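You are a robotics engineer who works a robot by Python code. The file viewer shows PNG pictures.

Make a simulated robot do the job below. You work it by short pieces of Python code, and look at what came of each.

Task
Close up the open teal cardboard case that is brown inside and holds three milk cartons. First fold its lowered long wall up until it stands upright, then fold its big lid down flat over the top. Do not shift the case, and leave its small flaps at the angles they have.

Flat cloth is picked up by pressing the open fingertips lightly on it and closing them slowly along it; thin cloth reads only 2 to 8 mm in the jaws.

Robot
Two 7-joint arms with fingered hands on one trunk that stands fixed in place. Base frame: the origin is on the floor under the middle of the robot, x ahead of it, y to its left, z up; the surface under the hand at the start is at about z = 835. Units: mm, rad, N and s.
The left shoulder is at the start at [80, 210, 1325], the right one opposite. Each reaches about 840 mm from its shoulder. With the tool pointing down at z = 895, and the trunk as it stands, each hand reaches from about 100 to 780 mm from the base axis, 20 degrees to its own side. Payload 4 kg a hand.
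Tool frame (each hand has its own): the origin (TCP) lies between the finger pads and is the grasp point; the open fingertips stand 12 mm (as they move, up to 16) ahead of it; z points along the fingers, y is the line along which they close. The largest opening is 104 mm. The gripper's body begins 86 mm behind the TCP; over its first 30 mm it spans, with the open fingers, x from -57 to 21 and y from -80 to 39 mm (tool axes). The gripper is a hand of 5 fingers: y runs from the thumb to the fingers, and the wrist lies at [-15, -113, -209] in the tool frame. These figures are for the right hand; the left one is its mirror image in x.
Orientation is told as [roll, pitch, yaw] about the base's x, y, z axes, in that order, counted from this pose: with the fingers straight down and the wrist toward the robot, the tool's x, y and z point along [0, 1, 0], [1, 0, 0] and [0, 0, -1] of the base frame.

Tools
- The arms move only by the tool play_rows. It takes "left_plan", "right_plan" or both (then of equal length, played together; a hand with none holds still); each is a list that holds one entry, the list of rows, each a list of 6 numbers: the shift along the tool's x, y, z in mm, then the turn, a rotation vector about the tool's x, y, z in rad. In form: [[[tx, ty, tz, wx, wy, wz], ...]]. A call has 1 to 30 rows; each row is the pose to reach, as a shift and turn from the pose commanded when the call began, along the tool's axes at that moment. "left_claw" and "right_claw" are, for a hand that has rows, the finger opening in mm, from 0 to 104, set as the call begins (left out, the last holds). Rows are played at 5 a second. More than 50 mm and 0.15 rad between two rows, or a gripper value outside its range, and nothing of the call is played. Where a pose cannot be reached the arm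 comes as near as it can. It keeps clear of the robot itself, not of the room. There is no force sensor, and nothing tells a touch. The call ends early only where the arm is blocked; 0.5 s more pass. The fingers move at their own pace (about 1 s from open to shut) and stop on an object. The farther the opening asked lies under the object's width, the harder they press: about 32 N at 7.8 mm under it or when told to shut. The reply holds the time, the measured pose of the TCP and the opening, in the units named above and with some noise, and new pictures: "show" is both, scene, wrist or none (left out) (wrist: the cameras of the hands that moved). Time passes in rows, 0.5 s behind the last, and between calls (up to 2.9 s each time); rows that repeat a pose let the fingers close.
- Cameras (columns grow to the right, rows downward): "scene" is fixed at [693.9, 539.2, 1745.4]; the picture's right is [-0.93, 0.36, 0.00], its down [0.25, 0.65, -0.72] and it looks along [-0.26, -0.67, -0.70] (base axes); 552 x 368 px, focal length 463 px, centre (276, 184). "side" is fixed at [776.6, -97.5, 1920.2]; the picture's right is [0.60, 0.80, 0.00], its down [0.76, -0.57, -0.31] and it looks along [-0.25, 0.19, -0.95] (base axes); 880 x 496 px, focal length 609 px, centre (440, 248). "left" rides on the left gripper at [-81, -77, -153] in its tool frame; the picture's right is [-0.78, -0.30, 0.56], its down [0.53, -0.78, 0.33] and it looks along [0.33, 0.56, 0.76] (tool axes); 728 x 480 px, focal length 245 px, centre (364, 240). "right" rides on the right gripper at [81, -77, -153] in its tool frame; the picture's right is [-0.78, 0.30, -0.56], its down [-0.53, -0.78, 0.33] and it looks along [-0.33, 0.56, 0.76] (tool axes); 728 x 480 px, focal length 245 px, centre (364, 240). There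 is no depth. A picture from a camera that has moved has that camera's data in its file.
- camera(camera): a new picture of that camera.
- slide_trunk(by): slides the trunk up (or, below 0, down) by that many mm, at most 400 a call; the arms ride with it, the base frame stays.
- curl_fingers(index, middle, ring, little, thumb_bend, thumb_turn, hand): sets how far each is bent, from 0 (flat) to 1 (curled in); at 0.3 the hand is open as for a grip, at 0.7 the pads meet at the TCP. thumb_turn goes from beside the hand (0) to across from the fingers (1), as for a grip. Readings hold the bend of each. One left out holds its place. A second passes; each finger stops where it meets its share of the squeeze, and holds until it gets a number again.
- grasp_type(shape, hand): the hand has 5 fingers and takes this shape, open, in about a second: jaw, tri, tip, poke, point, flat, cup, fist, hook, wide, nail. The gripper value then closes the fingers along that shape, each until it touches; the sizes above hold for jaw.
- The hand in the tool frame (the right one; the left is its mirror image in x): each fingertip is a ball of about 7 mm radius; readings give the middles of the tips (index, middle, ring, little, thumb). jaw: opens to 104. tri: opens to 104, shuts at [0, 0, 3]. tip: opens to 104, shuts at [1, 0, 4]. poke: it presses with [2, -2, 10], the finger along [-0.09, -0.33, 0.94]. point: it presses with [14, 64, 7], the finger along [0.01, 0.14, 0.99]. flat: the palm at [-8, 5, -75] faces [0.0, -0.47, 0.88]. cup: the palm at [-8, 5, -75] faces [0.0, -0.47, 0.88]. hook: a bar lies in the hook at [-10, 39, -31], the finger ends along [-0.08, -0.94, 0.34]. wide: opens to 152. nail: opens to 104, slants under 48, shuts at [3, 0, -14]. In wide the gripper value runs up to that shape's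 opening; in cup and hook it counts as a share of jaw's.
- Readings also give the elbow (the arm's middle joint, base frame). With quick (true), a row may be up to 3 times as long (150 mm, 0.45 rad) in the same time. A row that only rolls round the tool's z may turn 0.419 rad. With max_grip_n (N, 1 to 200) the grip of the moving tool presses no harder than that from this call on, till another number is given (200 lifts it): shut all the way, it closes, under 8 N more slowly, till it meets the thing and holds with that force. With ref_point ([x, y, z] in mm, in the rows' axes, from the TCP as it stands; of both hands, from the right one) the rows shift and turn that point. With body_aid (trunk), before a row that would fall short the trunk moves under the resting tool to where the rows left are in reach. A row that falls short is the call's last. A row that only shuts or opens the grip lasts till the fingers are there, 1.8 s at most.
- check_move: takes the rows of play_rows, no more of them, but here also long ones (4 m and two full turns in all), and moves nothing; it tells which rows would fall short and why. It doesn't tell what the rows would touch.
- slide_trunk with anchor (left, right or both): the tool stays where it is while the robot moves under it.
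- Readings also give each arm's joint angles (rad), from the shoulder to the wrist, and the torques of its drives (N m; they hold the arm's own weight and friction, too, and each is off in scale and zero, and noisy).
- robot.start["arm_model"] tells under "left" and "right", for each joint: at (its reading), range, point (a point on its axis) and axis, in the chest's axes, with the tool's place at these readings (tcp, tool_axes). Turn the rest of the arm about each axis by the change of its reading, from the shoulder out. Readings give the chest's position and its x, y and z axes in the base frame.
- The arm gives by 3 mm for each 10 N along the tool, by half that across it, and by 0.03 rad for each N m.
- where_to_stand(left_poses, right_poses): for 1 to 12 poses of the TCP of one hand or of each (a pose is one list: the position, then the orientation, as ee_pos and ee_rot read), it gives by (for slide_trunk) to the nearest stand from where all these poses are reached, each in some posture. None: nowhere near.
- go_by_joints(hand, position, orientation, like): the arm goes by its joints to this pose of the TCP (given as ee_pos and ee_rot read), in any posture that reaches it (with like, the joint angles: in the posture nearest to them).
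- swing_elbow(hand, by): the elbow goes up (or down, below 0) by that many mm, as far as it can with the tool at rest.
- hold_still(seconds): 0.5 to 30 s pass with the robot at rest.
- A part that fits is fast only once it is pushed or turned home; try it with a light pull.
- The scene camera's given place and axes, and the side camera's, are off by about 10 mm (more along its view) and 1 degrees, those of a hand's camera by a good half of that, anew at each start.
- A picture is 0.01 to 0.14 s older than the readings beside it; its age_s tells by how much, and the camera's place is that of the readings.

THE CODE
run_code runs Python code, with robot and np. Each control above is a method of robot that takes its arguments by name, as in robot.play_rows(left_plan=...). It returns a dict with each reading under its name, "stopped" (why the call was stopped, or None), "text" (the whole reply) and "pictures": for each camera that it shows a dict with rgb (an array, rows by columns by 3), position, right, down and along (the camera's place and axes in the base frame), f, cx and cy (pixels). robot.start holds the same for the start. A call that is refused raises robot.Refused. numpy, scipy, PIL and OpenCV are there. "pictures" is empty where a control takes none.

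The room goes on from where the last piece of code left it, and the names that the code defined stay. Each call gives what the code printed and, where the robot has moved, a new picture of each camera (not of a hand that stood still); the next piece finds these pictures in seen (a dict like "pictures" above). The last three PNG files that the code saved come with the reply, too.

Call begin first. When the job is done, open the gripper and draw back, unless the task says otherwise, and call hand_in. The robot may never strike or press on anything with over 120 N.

Request:
begin()

```text
The code runs in /workdir/runs/start0.
time_s: 0.0
left_ee_pos: [474.4, 203.8, 1320.6]
left_ee_rot: [0.001, 0.001, -0.001]
left_width: 103.5
left_shape: jaw
left_bend: [0.3, 0.3, 0.3, 0.3, 0.3, 0.97]
left_fingertips: [[-5.9, 58.4, 2.6], [11.1, 58.5, 4.3], [28.0, 60.3, -0.3], [43.5, 57.7, -19.2], [-0.1, -58.8, 2.2]]
left_joint angles: [0.723, 1.587, -0.719, 1.787, 1.166, -2.016, 0.775]
left_joint torques: [-1.12, 11.53, 3.86, -1.32, -0.54, 0.78, -0.03]
left_elbow: [296.6, 418.3, 1315.9]
right_ee_pos: [563.8, -210.3, 1358.4]
right_ee_rot: [0.001, 0.003, 0.0]
right_width: 103.5
right_shape: jaw
right_bend: [0.3, 0.3, 0.3, 0.3, 0.3, 0.97]
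right_fingertips: [[5.9, 58.2, 3.3], [-10.6, 59.1, 3.1], [-28.2, 60.2, -0.1], [-42.9, 56.8, -19.2], [-0.1, -58.8, 2.0]]
right_joint angles: [0.452, 1.593, -0.552, 1.365, 0.803, -2.018, 0.435]
right_joint torques: [-0.27, 12.9, 2.26, 0.44, -0.43, 0.56, 0.05]
right_elbow: [343.3, -351.6, 1315.4]
trunk travel left (down, up): [-700.0, 140.0]
chest position: [4.2, 0.3, 1324.1]
chest axes: [[1.0, -0.0002, -0.003], [0.0002, 1.0, -0.0001], [0.003, 0.0001, 1.0]]
at 0 s; pictures: scene, right, left, side
```

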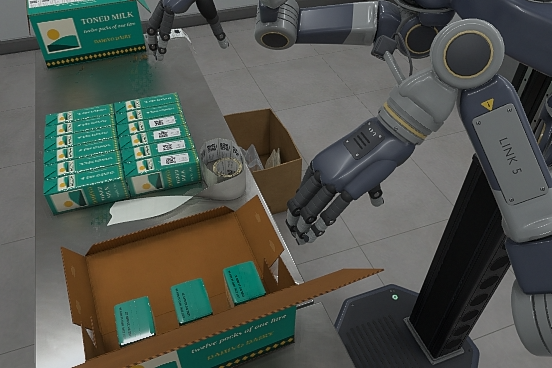

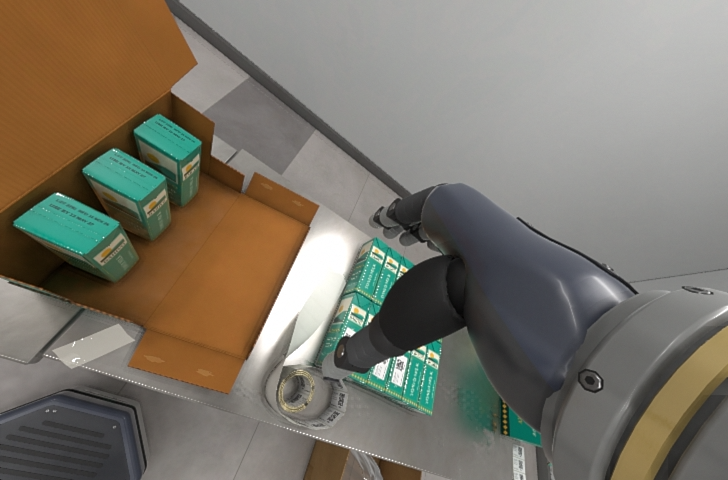

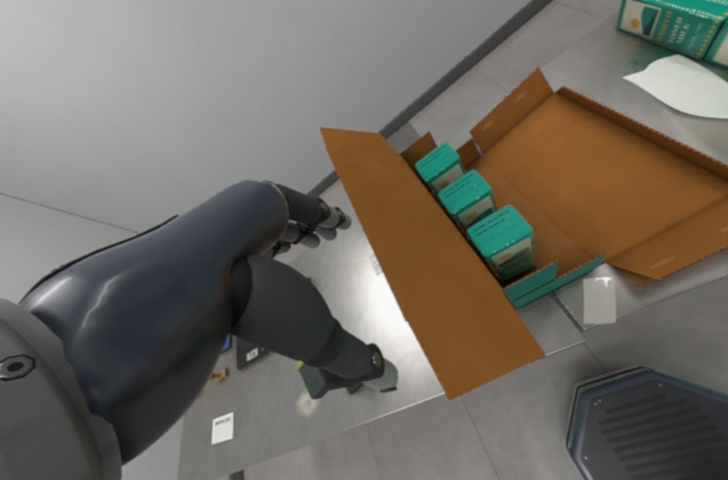

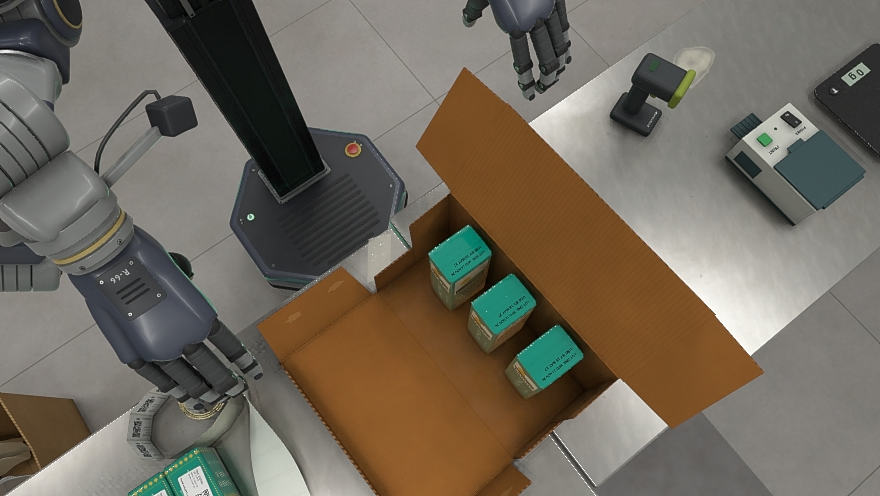

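```python
from PIL import Image
import os, json
print(os.getcwd(), os.listdir('.'))
print(robot.start.keys())
P0 = robot.start['pictures']
for k,v in P0.items():
    print(k, {a:(b if a!='rgb' else b.shape) for a,b in v.items()})
print(robot.start['arm_model'])
def up(p, name, box=None, s=2):
    im = Image.fromarray(np.asarray(p['rgb']).astype(np.uint8))
    if box: im = im.crop(box)
    im = im.resize((int(im.width*s), int(im.height*s)), Image.LANCZOS)
    im.save(name)
up(P0['scene'],'a.png',(0,150,400,368),3.5)
up(P0['side'],'b.png',(230,40,790,496),2.4)
up(P0['right'],'c.png',(0,0,460,450),2.6)
```

```text
/workdir/runs/start0 ['now.json', '.link', '.new', '.mark', '.shown', 'printed.txt', 'pics']
dict_keys(['stopped', 'text', 'time_s', 'left_ee_pos', 'left_ee_rot', 'left_width', 'left_shape', 'left_bend', 'left_fingertips', 'left_joint angles', 'left_joint torques', 'left_elbow', 'right_ee_pos', 'right_ee_rot', 'right_width', 'right_shape', 'right_bend', 'right_fingertips', 'right_joint angles', 'right_joint torques', 'right_elbow', 'trunk travel left (down, up)', 'chest position', 'chest axes', 'pictures', 'arm_model'])
scene {'position': array([ 693.9,  539.2, 1745.4]), 'right': array([-0.9337,  0.3579,  0.    ]), 'down': array([ 0.2493,  0.6504, -0.7175]), 'along': array([-0.2568, -0.67  , -0.6966]), 'f': 462.9, 'cx': 276.0, 'cy': 184.0, 'age_s': 0.036, 'rgb': (368, 552, 3)}
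right {'position': array([ 488.2, -129.2, 1510. ]), 'right': array([ 0.2966, -0.7761,  0.5565]), 'down': array([-0.7772, -0.5347, -0.3316]), 'along': array([ 0.555 , -0.3342, -0.7619]), 'f': 245.3, 'cx': 364.0, 'cy': 240.0, 'age_s': 0.028, 'rgb': (480, 728, 3)}
left {'position': array([ 398.6,  121.7, 1471.4]), 'right': array([-0.2967, -0.7758, -0.5569]), 'down': array([-0.7774,  0.5349, -0.331 ]), 'along': array([ 0.5547,  0.3347, -0.7618]), 'f': 245.3, 'cx': 364.0, 'cy': 240.0, 'age_s': 0.037, 'rgb': (480, 728, 3)}
side {'position': array([ 776.6,  -97.5, 1920.2]), 'right': array([0.6035, 0.7974, 0.    ]), 'down': array([ 0.7588, -0.5743, -0.3073]), 'along': array([-0.2451,  0.1855, -0.9516]), 'f': 609.2, 'cx': 440.0, 'cy': 248.0, 'age_s': 0.039, 'rgb': (496, 880, 3)}
{'left': {'at': [0.72257, 1.5865, -0.71855, 1.78722, 1.16571, -2.01568, 0.77493], 'range': [[-1.8675, 1.8675], [-1.15192, 2.16421], [-2.56563, 2.56563], [0.03491, 2.56563], [-2.86234, 2.86234], [-2.00713, 2.00713], [-3.00197, 3.00197]], 'point': [[75.8, 209.8, 70.4], [76.0, 209.8, 0.4], [143.5, 269.3, 2.0], [292.5, 418.2, -9.3], [300.3, 346.8, 57.4], [352.0, 217.9, 206.8], [394.4, 217.9, 151.1]], 'axis': [[-0.003, -0.0001, 1.0], [0.6613, -0.7502, 0.0019], [-0.75, -0.6612, -0.018], [0.5075, -0.5578, -0.6567], [-0.2532, 0.6319, -0.7325], [-0.5569, -0.7143, -0.4238], [-0.6051, -0.0006, 0.7962]], 'slides': [False, False, False, False, False, False, False], 'tcp': [466.3, 203.0, -1.9], 'tool_axes': [[-0.0002, 1.0, 0.0005], [1.0, 0.0002, 0.0041], [0.0041, 0.0005, -1.0]]}, 'right': {'at': [0.45256, 1.59261, -0.55205, 1.3652, 0.80338, -2.0169, 0.43529], 'range': [[-1.8675, 1.8675], [-1.15192, 2.16421], [-2.56563, 2.56563], [0.03491, 2.56563], [-2.86234, 2.86234], [-2.00713, 2.00713], [-3.00197, 3.00197]], 'point':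 [[75.8, -210.2, 70.3], [76.0, -210.2, 0.3], [156.9, -249.5, 2.5], [341.5, -350.9, -9.4], [362.1, -303.9, 74.2], [441.5, -226.3, 245.3], [483.9, -226.3, 189.6]], 'axis': [[0.003, 0.0001, -1.0], [-0.4373, -0.8993, -0.0014], [0.899, -0.4372, 0.0245], [-0.3843, -0.7608, 0.5231], [0.3892, 0.3803, 0.839], [0.3357, -0.9067, 0.2552], [0.6059, 0.0004, -0.7956]], 'slides': [False, False, False, False, False, False, False], 'tcp': [556.0, -211.3, 36.7], 'tool_axes': [[-0.0002, 1.0, 0.0003], [1.0, 0.0002, 0.0051], [0.0051, 0.0003, -1.0]]}}
at 0 s; pictures: a.png, b.png, c.png
```

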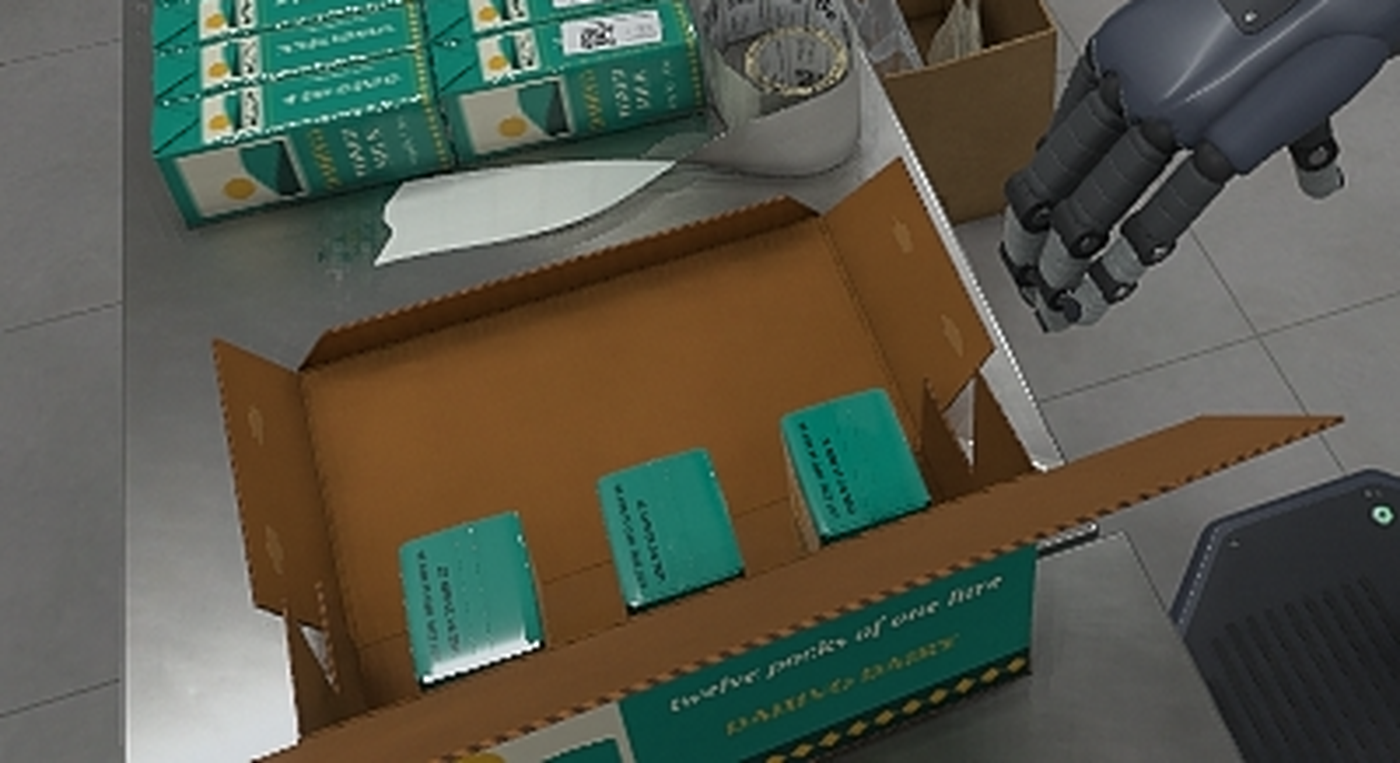

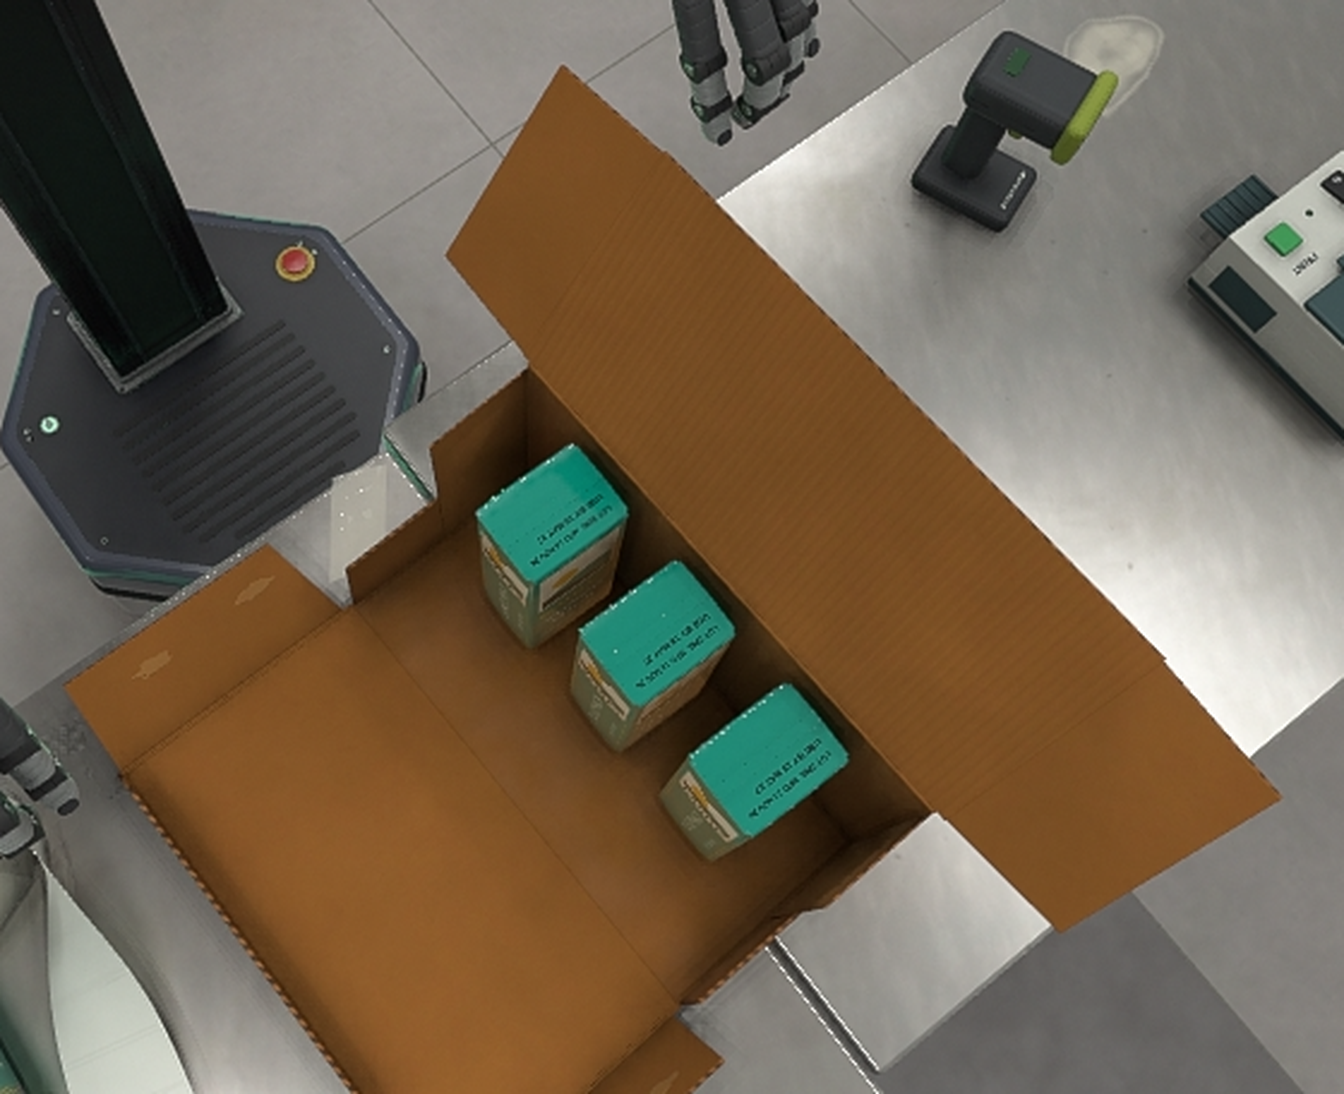

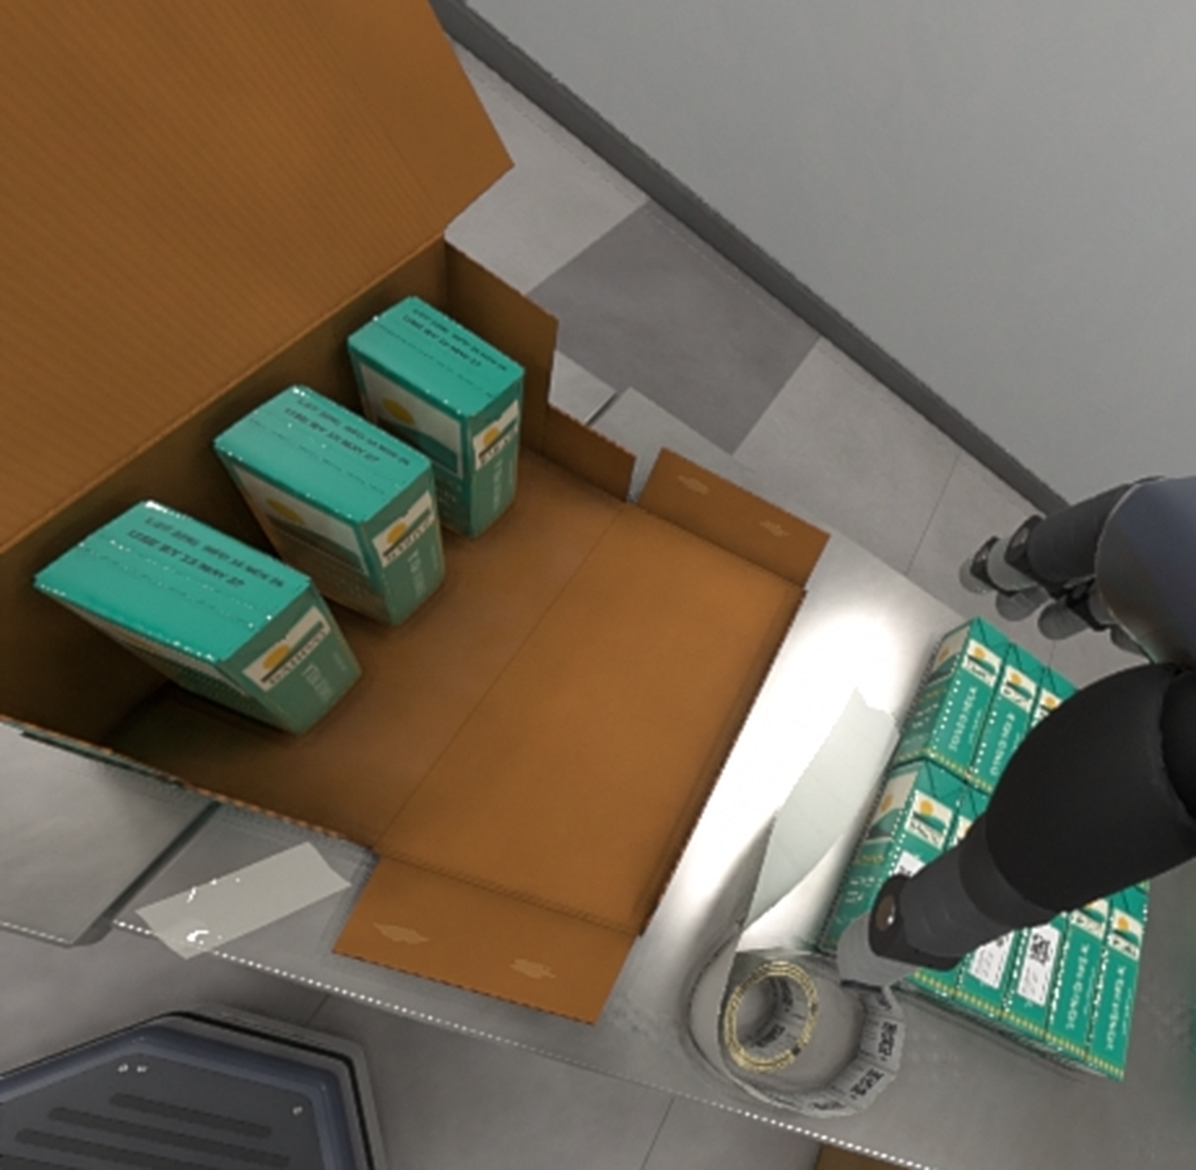

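```python
up(P0['left'],'a.png',(300,0,728,420),3)
print(os.listdir('pics'))
def ray(p,u,v):
    d = np.array(p['along'])+np.array(p['right'])*(u-p['cx'])/p['f']+np.array(p['down'])*(v-p['cy'])/p['f']
    return np.array(p['position'],float), d/np.linalg.norm(d)
def tri(obs):
    A=np.zeros((3,3));b=np.zeros(3);R=[]
    for p,u,v in obs:
        o,d=ray(p,u,v);M=np.eye(3)-np.outer(d,d);A+=M;b+=M@o;R.append((o,M))
    x=np.linalg.solve(A,b)
    return x.round(1),[round(float(np.linalg.norm(M@(x-o))),1) for o,M in R]
def onz(p,u,v,z):
    o,d=ray(p,u,v);return (o+d*(z-o[2])/d[2]).round(1)
def proj(p,X):
    X=np.asarray(X,float)-p['position']
    z=X@p['along'];return np.stack([p['cx']+p['f']*(X@p['right'])/z,p['cy']+p['f']*(X@p['down'])/z],-1)
S=lambda u,v:(P0['scene'],u/3.5,150+v/3.5)
D=lambda u,v:(P0['side'],230+u/2.4,40+v/2.4)
Rr=lambda u,v:(P0['right'],u/2.6,v/2.6)
pts={
'wall tip near':[S(822,217),D(122,775),Rr(640,935)],
'wall tip far':[S(300,372),Rr(805,590)],
'hinge near':[D(352,606),Rr(378,850)],
'hinge far':[D(682,1004),Rr(630,503)],
'flap near tip':[S(900,157),D(66,686),Rr(595,1022)],
'flap near root':[S(993,352),D(268,545),Rr(333,951)],
'flap far tip':[S(213,340),Rr(829,537)],
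'flap far root':[S(255,605),D(723,1060),Rr(663,449)],
'lid hinge far':[D(935,813),Rr(445,236)],
'lid flap far root':[D(1062,932),Rr(514,163)],
'lid flap near tip':[S(1344,419),D(563,66)],
'lid flap near root':[S(1203,416),D(446,256)],
}
for k,o in pts.items(): print(k,tri(o))
```

```text
['001_scene.png', '001_right.png', '000_scene.png', '000_left.json', '001_right.json', '000_left.png', '000_scene.json', '001_side.png', '001_side.json', '000_right.png', '001_left.png', '001_left.json', '000_side.json', '001_scene.json', '000_right.json', '000_side.png']
wall tip near (array([ 506.9, -240.3,  875.2]), [0.4, 7.0, 7.2])
wall tip far (array([ 871.7, -225.6,  881.8]), [0.7, 0.7])
hinge near (array([494.1, -37.1, 822.2]), [8.2, 8.2])
hinge far (array([870. , -17.8, 838.2]), [6.6, 6.6])
flap near tip (array([ 446.6, -232. ,  924.5]), [2.2, 7.1, 7.5])
flap near root (array([438.3, -64.6, 897. ]), [4.9, 8.4, 7.9])
flap far tip (array([ 905.3, -210.8,  947.6]), [0.7, 0.7])
flap far root (array([899.1, -25.1, 925. ]), [3.6, 7.7, 5.6])
lid hinge far (array([ 860.3,  156.1, 1041.9]), [3.1, 3.1])
lid flap far root (array([ 951.6,  166. , 1054.5]), [2.2, 2.2])
lid flap near tip (array([ 405.1,  228.7, 1194.6]), [3.8, 3.8])
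lid flap near root (array([ 409.7,  135.9, 1076.6]), [3.1, 3.1])
at 0 s; pictures: a.png
```

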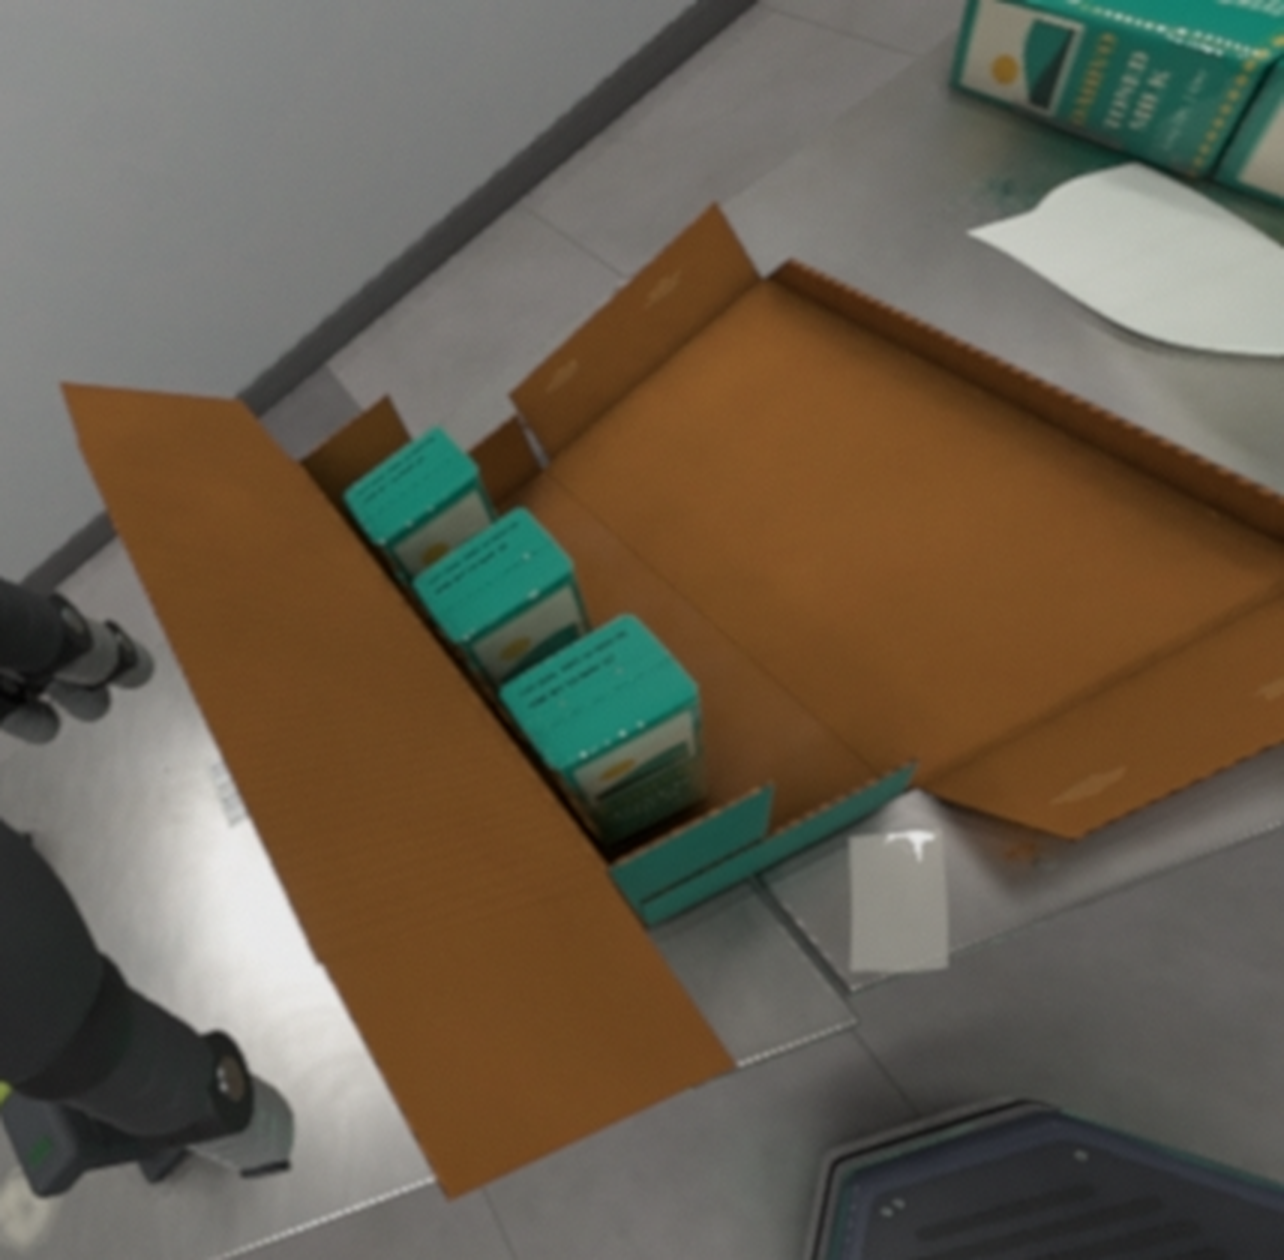

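```python
from scipy.optimize import least_squares
from scipy.spatial.transform import Rotation as Rot
cs={'S':P0['scene'],'D':P0['side'],'R':P0['right'],'L':P0['left']}
S=lambda u,v:('S',u/3.5,150+v/3.5)
D=lambda u,v:('D',230+u/2.4,40+v/2.4)
Rr=lambda u,v:('R',u/2.6,v/2.6)
L=lambda u,v:('L',300+u/3,v/3)
pts={
'wall tip near':[S(822,217),D(122,775),Rr(640,935)],
'wall tip far':[S(300,372),Rr(805,590),L(765,281)],
'lip far':[S(330,332),L(790,259)],
'hinge near':[D(352,606),Rr(378,850),L(917,786)],
'hinge far':[D(682,1004),Rr(630,503),L(547,468)],
'flap near tip':[S(900,157),D(66,686),Rr(595,1022)],
'flap near root':[S(993,352),D(268,545),Rr(333,951),L(1075,838)],
'flap far tip':[S(213,340),Rr(829,537),L(717,203)],
'flap far root':[S(255,605),D(723,1060),Rr(663,449),L(511,396)],
'lid hinge far':[D(935,813),Rr(445,236),L(302,463)],
'lid hinge near':[D(528,369),L(611,868)],
'lid flap far root':[D(1062,932),Rr(514,163),L(241,401)],
'lid flap far tip':[D(1280,797),L(62,382)],
'lid tip far':[D(1165,660),L(82,450)],
'lid tip near':[D(670,153),L(320,962)],
'lid flap near tip':[S(1344,419),D(563,66),L(447,1198)],
'lid flap near root':[S(1203,416),D(446,256),L(735,1066)],
'back flap near top':[D(431,444),L(772,785),S(977,373)],
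'back flap far top':[Rr(558,320),L(387,396)],
'bottom flap near top':[D(347,570),L(915,762),S(926,379)],
'bottom flap far top':[Rr(635,457),L(516,417)],
'c1 a':[D(476,513),Rr(218,660),L(698,692),S(882,389)],
'c1 b':[D(531,584),Rr(312,578),L(632,615),S(781,415)],
'c3 a':[D(690,757),Rr(469,419),L(478,470),S(516,511)],
'c3 b':[D(748,836),Rr(523,368),L(438,427),S(400,546)],
'table corner L':[D(508,344)],
'back bottom near':[L(650,925),S(1031,673)],
}
pts={k:v for k,v in pts.items() if len(v)>1}
def adj(p,d):
    R=Rot.from_rotvec(d[3:]).as_matrix();q=dict(p)
    q['position']=p['position']+d[:3]
    for a in('right','down','along'): q[a]=R@p[a]
    return q
def bundle(cs,pts,sig,fixed=None):
    names=list(cs);keys=list(pts)
    X0=np.array([tri([(cs[c],u,v) for c,u,v in pts[k]])[0] for k in keys])
    def f(x):
        d=x[:6*len(names)].reshape(-1,6);X=x[6*len(names):].reshape(-1,3)
        cc={n:adj(cs[n],d[i]) for i,n in enumerate(names)}
        r=[]
        for k,Xk in zip(keys,X):
            for c,u,v in pts[k]: r+=list((proj(cc[c],Xk)+0.0-[u,v])/0.7)
        for i,n in enumerate(names): r+=list(d[i,:3]/sig[n][0])+list(d[i,3:]/sig[n][1])
        return np.array(r)
    s=least_squares(f,np.r_[np.zeros(6*len(names)),X0.ravel()],loss='soft_l1',x_scale='jac')
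    d=s.x[:6*len(names)].reshape(-1,6);X=s.x[6*len(names):].reshape(-1,3)
    cc={n:adj(cs[n],d[i]) for i,n in enumerate(names)}
    for k,Xk in zip(keys,X): print(k,Xk.round(1),[round(float(np.linalg.norm(proj(cc[c],Xk)-[u,v])),1) for c,u,v in pts[k]])
    print(d.round(3))
    return cc,dict(zip(keys,X))
sig={'S':(7,.011),'D':(7,.011),'R':(4,.007),'L':(4,.007)}
CC,XX=bundle(cs,pts,sig)
```

```text
wall tip near [ 502.1 -246.2  881.5] [0.7, 0.1, 0.3]
wall tip far [ 867.8 -225.7  883.7] [0.5, 0.6, 0.8]
lip far [ 839.7 -221.9  921.1] [0.3, 0.2]
hinge near [493.1 -49.  863.7] [1.9, 0.2, 0.9]
hinge far [857.8 -26.8 858.4] [0.6, 0.8, 0.3]
flap near tip [ 442.2 -237.4  932.4] [0.2, 0.3, 0.3]
flap near root [433.  -70.9 905.3] [0.7, 0.2, 0.2, 0.3]
flap far tip [ 903.  -212.8  949.4] [0.2, 0.5, 0.1]
flap far root [894.2 -30.4 924.2] [0.2, 0.1, 0.2, 0.1]
lid hinge far [ 847.7  141.3 1060.2] [0.3, 0.2, 1.6]
lid hinge near [ 487.2  121.8 1057.7] [0.2, 0.2]
lid flap far root [ 936.7  151.4 1071.3] [0.2, 0.3, 0.1]
lid flap far tip [ 930.5  243.2 1192. ] [0.0, 0.1]
lid tip far [ 849.   247.5 1190.4] [0.1, 0.1]
lid tip near [ 475.6  229.4 1191.5] [0.8, 0.8]
lid flap near tip [ 391.9  219.8 1187.6] [0.1, 0.6, 0.5]
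lid flap near root [ 396.4  125.1 1068.4] [0.5, 0.3, 0.6]
back flap near top [ 490.    44.  1050.7] [0.8, 0.4, 1.1]
back flap far top [ 852.7   61.8 1050.8] [0.3, 0.4]
bottom flap near top [492.3 -37.2 939.9] [0.5, 0.8, 0.7]
bottom flap far top [860.  -18.3 936.7] [0.2, 0.2]
c1 a [ 543.5   40.5 1053.3] [0.6, 0.2, 0.6, 0.1]
c1 b [ 599.1   39.5 1053.8] [0.4, 0.4, 0.6, 0.4]
c3 a [ 738.6   50.2 1054.8] [0.3, 1.5, 1.2, 0.3]
c3 b [ 794.3   50.2 1054. ] [0.9, 0.5, 0.2, 0.2]
back bottom near [484.1 123.  852.4] [0.4, 0.4]
[[-4.358e+00  6.747e+00  8.912e+00 -4.000e-03  1.100e-02  1.100e-02]
 [-3.532e+00  1.598e+00 -4.557e+00 -1.400e-02  5.000e-03  6.000e-03]
 [-6.900e-01 -6.780e-01  2.532e+00  3.000e-03  3.000e-03 -6.000e-03]
 [ 4.264e+00 -1.527e+00 -3.635e+00  3.000e-03 -5.000e-03 -3.000e-03]]
at 0 s; pictures: none, as the robot has not moved
```

```python
def T(*o): return tri([(CC[c],u,v) for c,u,v in o])
print('paper corner',T(S(375,265),Rr(857,689),L(968,233)))
print('paper c2',T(S(402,182),L(1135,163)))
print('pack top corner far',T(S(160,155),Rr(978,620)))
print('pack bottom far',T(S(190,228),L(952,85)))
print('roll core top',T(S(797,62),Rr(772,1015)))
print('table corner R near',T(Rr(112,925),L(852,990)))
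print('table corner L near',T(Rr(72,943),L(857,1022),S(1122,533)))
print('table corner L far',T(Rr(628,388),D(878,1070)))
print('tape',T(Rr(308,842),L(940,830)),T(Rr(350,884),L(948,968)))
r=robot.grasp_type(shape='flat',hand='right');print(r['text'])
for b in (0.15,0.3,0.45):
    r=robot.curl_fingers(index=b,middle=b,ring=b,little=b,hand='right');print(b,r['right_bend'],r['right_fingertips'])
```

```text
paper corner (array([ 816.7, -340.9,  848.1]), [0.8, 3.4, 4.0])
paper c2 (array([ 787. , -412.6,  855.3]), [1.2, 1.2])
pack top corner far (array([ 939.8, -424.2,  928.1]), [1.1, 1.1])
pack bottom far (array([ 941.4, -421. ,  854.1]), [0.5, 0.5])
roll core top (array([ 482.8, -362.4,  930.3]), [0.2, 0.2])
table corner R near (array([406.4,  47.4, 842.3]), [1.1, 1.1])
table corner L near (array([392.2,  55.2, 849.2]), [1.1, 2.4, 1.5])
table corner L far (array([966.8,  46.5, 877.2]), [4.2, 4.2])
tape (array([471.6, -23.8, 920.4]), [12.2, 12.2]) (array([431.4, -28.1, 679.7]), [31.6, 31.6])
time_s: 0.9
left_ee_pos: [474.5, 203.5, 1321.0]
left_ee_rot: [0.001, 0.003, -0.001]
left_width: 103.5
left_shape: jaw
left_bend: [0.3, 0.3, 0.3, 0.3, 0.3, 0.97]
left_fingertips: [[-5.9, 58.4, 2.6], [11.1, 58.5, 4.3], [28.0, 60.3, -0.3], [43.5, 57.7, -19.2], [-0.1, -58.8, 2.2]]
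left_joint angles: [0.721, 1.588, -0.719, 1.785, 1.166, -2.016, 0.775]
left_joint torques: [-0.8, 11.02, 3.82, -1.41, -0.6, 0.73, -0.04]
left_elbow: [296.6, 418.3, 1315.9]
right_ee_pos: [564.1, -210.5, 1358.8]
right_ee_rot: [0.001, 0.003, 0.0]
right_width: 0.2
right_shape: flat
right_bend: [0.02, 0.02, 0.02, 0.04, 0.32, 0.08]
right_fingertips: [[11.4, 92.6, -20.1], [-11.2, 103.1, -15.8], [-32.0, 94.9, -21.0], [-52.0, 71.5, -32.3], [49.2, 51.5, -45.8]]
right_joint angles: [0.452, 1.595, -0.552, 1.361, 0.803, -2.018, 0.435]
right_joint torques: [-0.32, 13.13, 2.23, 0.32, -0.54, 0.63, -0.01]
right_elbow: [344.6, -351.2, 1312.3]
trunk travel left (down, up): [-700.0, 140.0]
chest position: [4.2, 0.3, 1324.1]
chest axes: [[1.0, 0.0, -0.003], [0.0, 1.0, -0.0002], [0.003, 0.0002, 1.0]]
0.15 [0.15, 0.15, 0.15, 0.16, 0.33, 0.05] [[9.1, 77.8, -7.1], [-10.8, 84.9, -3.3], [-29.9, 79.3, -8.4], [-50.8, 65.1, -25.3], [41.0, 56.1, -47.0]]
0.3 [0.3, 0.3, 0.3, 0.32, 0.32, 0.1] [[5.5, 59.4, 2.8], [-11.2, 60.2, 3.7], [-27.8, 60.0, 0.3], [-46.8, 53.8, -17.5], [41.0, 56.1, -47.0]]
0.45 [0.35, 0.45, 0.45, 0.46, 0.33, 0.12] [[6.9, 50.8, 5.3], [-10.7, 39.8, 4.3], [-27.8, 41.1, 1.1], [-46.4, 37.1, -11.4], [41.0, 56.1, -47.0]]
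at 5 s; pictures: scene, right, side
```

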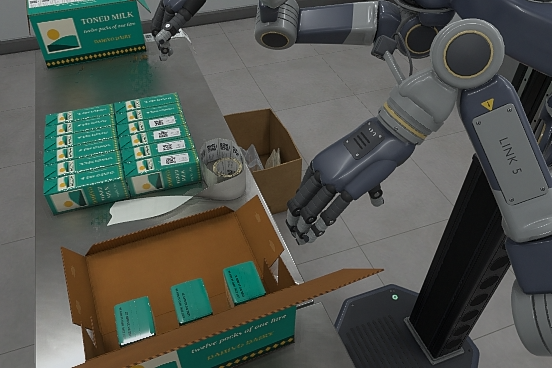

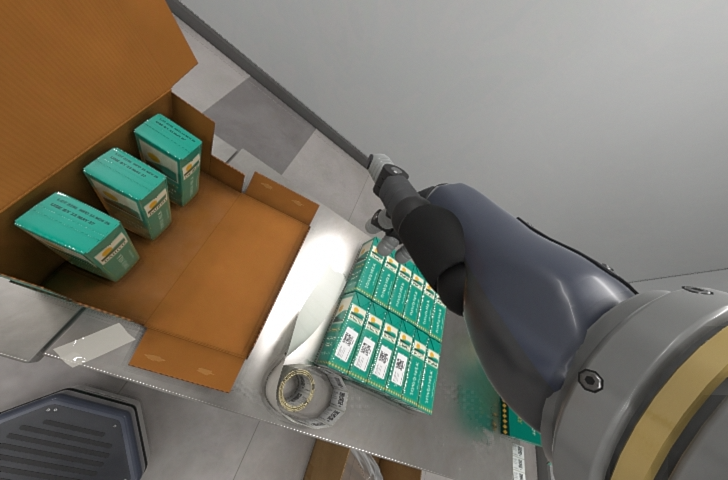

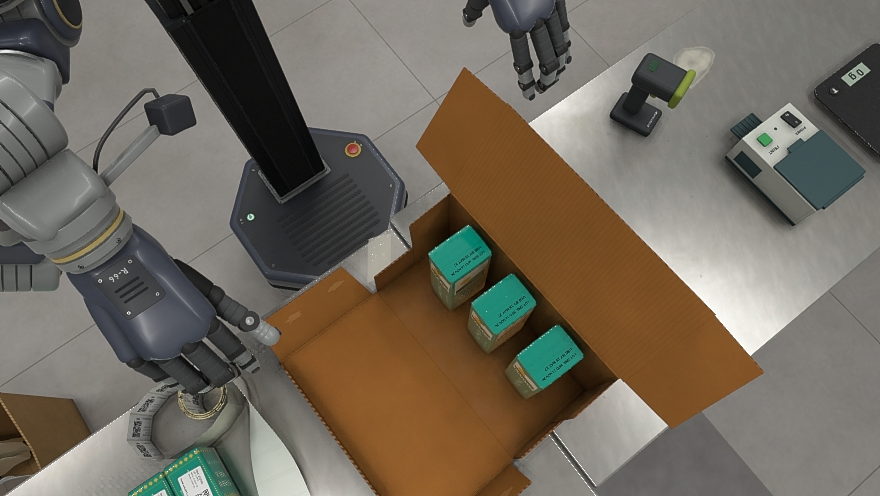

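```python
r=robot.curl_fingers(index=.28,middle=.28,ring=.28,little=.28,hand='right');print(r['right_bend'],r['right_fingertips'])
R0=np.array([[0,1,0],[1,0,0],[0,0,-1.]]).T
def Rof(rpy): return Rot.from_euler('xyz',rpy).as_matrix()@R0
def rpyof(R): return Rot.from_matrix(R@R0.T).as_euler('xyz')
last=r
cmd={}
def sync(r,hands=('left','right')):
    for h in hands: cmd[h]=(np.array(r[h+'_ee_pos'],float),Rof(r[h+'_ee_rot']))
sync(r)
def Rz(a): return Rot.from_euler('z',a,degrees=True).as_matrix()
def Rx(a): return Rot.from_euler('x',a,degrees=True).as_matrix()
def Ry(a): return Rot.from_euler('y',a,degrees=True).as_matrix()
def scoopR(pitch,yaw=3.2,lean=0):
    c,s=np.cos(np.radians(pitch)),np.sin(np.radians(pitch))
    return Rz(yaw)@Ry(lean)@np.array([[1,0,0],[0,-s,-c],[0,c,-s]]).T
TIPR=np.array([-11,63,3.])
def pose6(p,R): return [float(a) for a in np.r_[p,rpyof(R)]]
for x in (580,620,680):
  for yaw in (3,-15,-30):
    ps=[]
    for tip,pi in (((x,-260,865),40),((x,-228,865),40),((x,-170,990),35),((x,-45,1035),30)):
        R=scoopR(pi,yaw);ps.append(pose6(np.array(tip)-R@TIPR,R))
    print(x,yaw,robot.where_to_stand(right_poses=ps)['text'])
```

```text
[0.29, 0.28, 0.28, 0.32, 0.33, 0.13] [[6.3, 61.3, 1.1], [-10.8, 62.0, 3.1], [-27.7, 62.7, 0.1], [-46.3, 53.5, -16.7], [41.0, 56.1, -47.0]]
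580 3 by: -100.0
580 -15 by: -100.0
580 -30 by: -100.0
620 3 by: -100.0
620 -15 by: -100.0
620 -30 by: -100.0
680 3 by: None
680 -15 by: None
680 -30 by: None
at 6 s; pictures: scene, side
```

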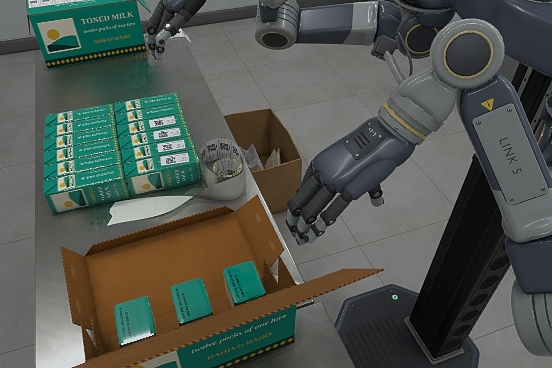

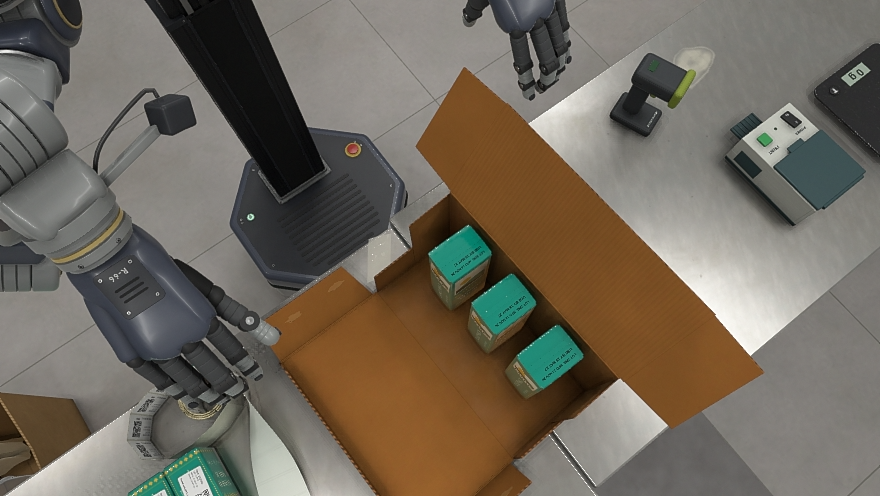

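```python
AM=robot.start['arm_model']
def fk(h,q,chest):
    m=AM[h];R=np.eye(3);t=np.zeros(3);P=[]
    for i in range(7):
        a=np.array(m['axis'][i]);a=a/np.linalg.norm(a);p=np.array(m['point'][i])
        P.append(R@p+t+chest)
        Ri=Rot.from_rotvec(a*(q[i]-m['at'][i])).as_matrix()
        t=R@(p-Ri@p)+t;R=R@Ri
    return R@np.array(m['tcp'])+t+chest, R@np.array(m['tool_axes']).T, P
def ik(h,p,R,chest,q0,w=0.02):
    rg=np.array(AM[h]['range']);q0=np.clip(q0,rg[:,0]+.02,rg[:,1]-.02)
    mid=rg.mean(1);hw=(rg[:,1]-rg[:,0])/2
    def f(q):
        a,B,_=fk(h,q,chest)
        return np.r_[(a-p)/2,Rot.from_matrix(B@R.T).as_rotvec()*150,w*20*((q-mid)/hw)**3,w*(q-q0)]
    s=least_squares(f,q0,bounds=(rg[:,0],rg[:,1]))
    a,B,P=fk(h,s.x,chest)
    return s.x,np.linalg.norm(a-p),P
np.set_printoptions(precision=2,suppress=True,linewidth=170)
for dz in (-100,-170):
  chest=np.array([4.2,0,1324+dz])
  for x,yaw,lean in ((600,3,0),(620,3,-15),(660,3,-20)):
    q=np.array(r['right_joint angles'])
    print(dz,x,yaw,lean)
    for tip,pi in (((x,-300,1100),40),((x,-228,865),40),((x,-170,990),35),((x,-45,1035),30)):
        R=scoopR(pi,yaw,lean);q,e,P=ik('right',np.array(tip)-R@TIPR,R,chest,q)
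        print('  ',q,round(e,1),P[3].round(),P[5].round())
```

```text
-100 600 3 0
   [ 0.59  1.79 -1.39  0.64  1.79 -1.85  1.66] 0.0 [ 313. -390. 1287.] [ 599. -349. 1372.]
   [ 0.56  1.33 -1.44  0.85  1.53 -1.46  1.79] 0.0 [ 317. -380. 1150.] [ 599. -277. 1137.]
   [ 0.51  1.55 -1.4   0.91  1.75 -1.59  1.93] 0.0 [ 332. -374. 1216.] [ 600. -243. 1256.]
   [ 0.28  1.59 -1.29  0.85  1.75 -1.59  2.12] 0.0 [ 363. -311. 1225.] [ 601. -141. 1294.]
-100 620 3 -15
   [ 0.78  1.7  -1.23  0.99  1.67 -1.63  1.75] 0.0 [ 279. -434. 1256.] [ 549. -353. 1361.]
   [ 0.72  1.19 -1.35  1.14  1.27 -1.29  1.84] 0.0 [ 276. -407. 1109.] [ 549. -281. 1126.]
   [ 0.65  1.45 -1.32  1.2   1.54 -1.4   1.99] 0.0 [ 304. -406. 1184.] [ 551. -246. 1246.]
   [ 0.4   1.5  -1.23  1.15  1.53 -1.41  2.18] 0.0 [ 348. -344. 1196.] [ 554. -144. 1284.]
-100 660 3 -20
   [ 0.71  1.65 -1.17  0.9   1.57 -1.57  1.68] 0.0 [ 295. -420. 1242.] [ 566. -354. 1354.]
   [ 0.64  1.14 -1.23  1.03  1.18 -1.23  1.76] 0.0 [ 285. -387. 1094.] [ 566. -282. 1119.]
   [ 0.59  1.41 -1.24  1.1   1.43 -1.35  1.91] 0.0 [ 314. -391. 1169.] [ 569. -247. 1239.]
   [ 0.35  1.46 -1.15  1.05  1.41 -1.37  2.08] 0.0 [ 354. -328. 1183.] [ 573. -145. 1277.]
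-170 600 3 0
   [ 0.48  1.91 -1.33  0.41  1.74 -1.99  1.58] 0.0 [ 323. -358. 1251.] [ 599. -349. 1372.]
   [ 0.58  1.48 -1.46  0.9   1.65 -1.54  1.83] 0.0 [ 320. -389. 1124.] [ 599. -277. 1137.]
   [ 0.48  1.68 -1.36  0.85  1.82 -1.7   1.94] 0.0 [ 335. -366. 1185.] [ 600. -243. 1256.]
   [ 0.23  1.72 -1.24  0.75  1.79 -1.71  2.12] 0.0 [ 365. -297. 1193.] [ 601. -141. 1294.]
-170 620 3 -15
   [ 0.71  1.83 -1.17  0.84  1.7  -1.76  1.72] 0.0 [ 289. -415. 1223.] [ 549. -353. 1361.]
   [ 0.73  1.36 -1.37  1.19  1.43 -1.35  1.9 ] 0.0 [ 285. -420. 1089.] [ 549. -281. 1126.]
   [ 0.63  1.59 -1.25  1.15  1.63 -1.5   2.  ] 0.0 [ 311. -403. 1155.] [ 551. -246. 1246.]
   [ 0.37  1.64 -1.16  1.07  1.6  -1.52  2.18] 0.0 [ 354. -335. 1167.] [ 554. -144. 1284.]
-170 660 3 -20
   [ 0.64  1.79 -1.09  0.74  1.57 -1.69  1.65] 0.0 [ 306. -401. 1211.] [ 566. -354. 1354.]
   [ 0.67  1.31 -1.28  1.09  1.32 -1.3   1.83] 0.0 [ 295. -404. 1073.] [ 566. -282. 1119.]
   [ 0.57  1.55 -1.2   1.06  1.52 -1.45  1.93] 0.0 [ 322. -388. 1141.] [ 569. -247. 1239.]
   [ 0.31  1.6  -1.1   0.97  1.48 -1.47  2.09] 0.0 [ 360. -319. 1154.] [ 573. -145. 1277.]
at 6 s; pictures: none, as the robot has not moved
```

```python
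from scipy.spatial.transform import Slerp
def interp(p0,Ra,p1,Rb,step=30,astep=0.1,ref=np.zeros(3),n=None):
    a=p0+Ra@ref;b=p1+Rb@ref
    rv=Rot.from_matrix(Ra.T@Rb).as_rotvec()
    if n is None: n=max(1,int(np.ceil(max(np.linalg.norm(b-a)/step,np.linalg.norm(p1-p0)/step,np.linalg.norm(rv)/astep))))
    out=[]
    for i in range(1,n+1):
        R=Ra@Rot.from_rotvec(rv*i/n).as_matrix();out.append((a+(b-a)*i/n-R@ref,R))
    return out
def rows(h,poses):
    p0,Ra=cmd[h]
    return [[float(v) for v in np.r_[Ra.T@(p-p0),Rot.from_matrix(Ra.T@R).as_rotvec()]] for p,R in poses]
def play(h,poses,show=None,**kw):
    global last
    for i in range(0,len(poses),30):
        ch=poses[i:i+30];a={h+'_plan':[rows(h,ch)]};a.update(kw)
        if show and i+30>=len(poses): a['show']=show
        r=robot.play_rows(**a);last=r
        e=np.array(r[h+'_ee_pos'])-ch[-1][0];ea=Rot.from_matrix(Rof(r[h+'_ee_rot'])@ch[-1][1].T).as_rotvec()
        print(h,'t',r['time_s'],'pos',r[h+'_ee_pos'],'err',e.round(1),(ea*1000).round(),'stopped',r['stopped'])
        if r['stopped'] or np.linalg.norm(e)>12:
            print(r['text']);sync(r,(h,));return r
        cmd[h]=ch[-1]
    return r
def goto(h,p,R=None,step=30,astep=.1,ref=np.zeros(3),**kw):
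    if R is None:R=cmd[h][1]
    return play(h,interp(*cmd[h],np.array(p,float),R,step,astep,ref),**kw)
def chk(h,poses): print(robot.check_move(**{h+'_plan':[rows(h,poses)]})['text'])
r=goto('left',(330,340,1330))
R=scoopR(40,3.2,-8);tip=np.array([600,-290,1210.])
ps=interp(*cmd['right'],tip-R@TIPR,R)
print(len(ps));chk('right',ps)
```

```text
left t 8.5 pos [329.1, 339.4, 1329.1] err [-0.9 -0.6 -0.9] [-0. -2. -0.] stopped None
17
every row is in reach
right fingertips at the last pose, as now bent (base frame): [[616.0, -288.0, 1216.0], [599.0, -288.0, 1211.0], [583.0, -292.0, 1211.0], [562.0, -306.0, 1224.0], [648.0, -320.0, 1256.0]]
at 9 s; pictures: scene, left, side
```

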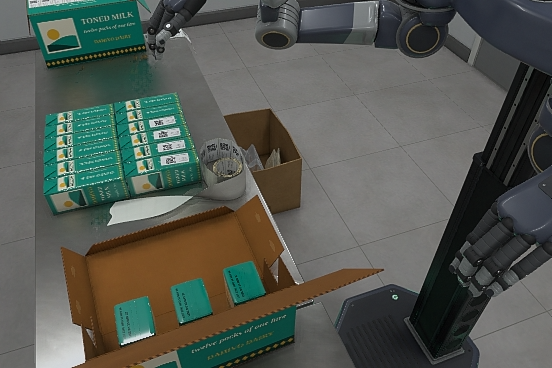

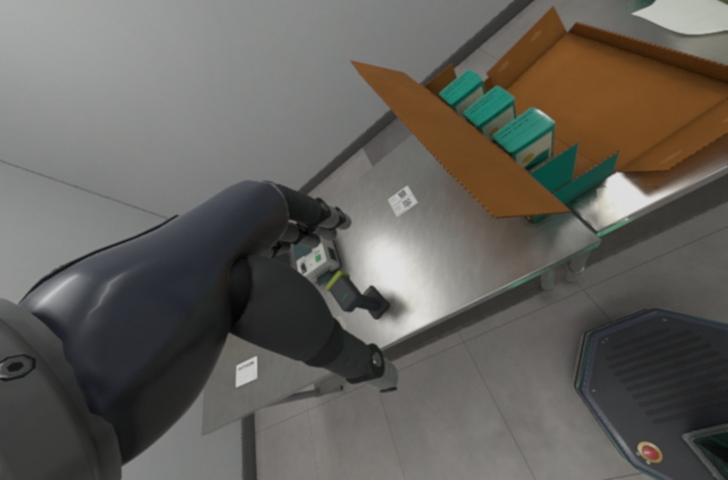

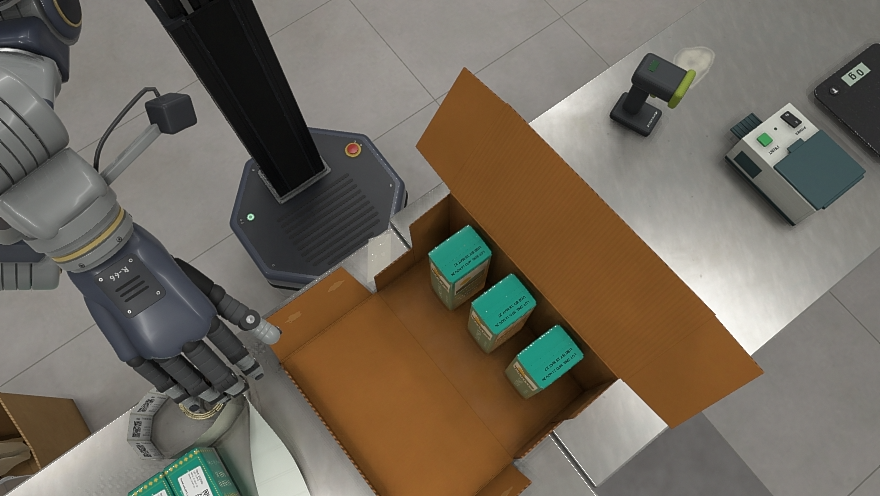

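```python
P1=dict(seen)
r=play('right',ps)
r=robot.slide_trunk(by=-100);sync(r);print(r['text'])
```

```text
right t 12.4 pos [601.7, -251.6, 1262.5] err [-0.1  0.   1.3] [ 4. -3.  2.] stopped None
time_s: 14.3
left_ee_pos: [329.6, 337.1, 1229.8]
left_ee_rot: [0.001, 0.003, -0.001]
left_width: 103.5
left_shape: jaw
left_bend: [0.3, 0.3, 0.3, 0.3, 0.3, 0.97]
left_fingertips: [[-5.9, 58.4, 2.6], [11.1, 58.5, 4.3], [28.0, 60.3, -0.3], [43.5, 57.7, -19.2], [-0.1, -58.8, 2.2]]
left_joint angles: [1.62, 1.585, -0.635, 2.07, 1.747, -1.805, 0.494]
left_joint torques: [-0.45, 8.36, 2.85, -3.15, -0.53, 0.98, -0.04]
left_elbow: [54.6, 507.1, 1240.2]
right_ee_pos: [601.6, -250.7, 1162.9]
right_ee_rot: [0.224, 0.859, -1.344]
right_width: 44.5
right_shape: fingers
right_bend: [0.29, 0.28, 0.28, 0.28, 0.33, 0.15]
right_fingertips: [[6.3, 61.3, 1.1], [-10.8, 62.0, 3.1], [-27.7, 62.7, 0.1], [-47.6, 57.9, -19.9], [41.0, 56.1, -47.0]]
right_joint angles: [0.674, 1.55, -0.948, 0.979, 1.386, -1.878, 1.778]
right_joint torques: [0.18, 14.22, 2.66, 0.88, -0.06, 0.14, -0.03]
right_elbow: [306.9, -407.7, 1232.3]
trunk travel left (down, up): [-622.0, 218.0]
chest position: [1.7, 0.2, 1249.9]
chest axes: [[1.0, 0.0, -0.0021], [0.0, 1.0, -0.0003], [0.0021, 0.0003, 1.0]]
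at 14 s; pictures: scene, right, left, side
```

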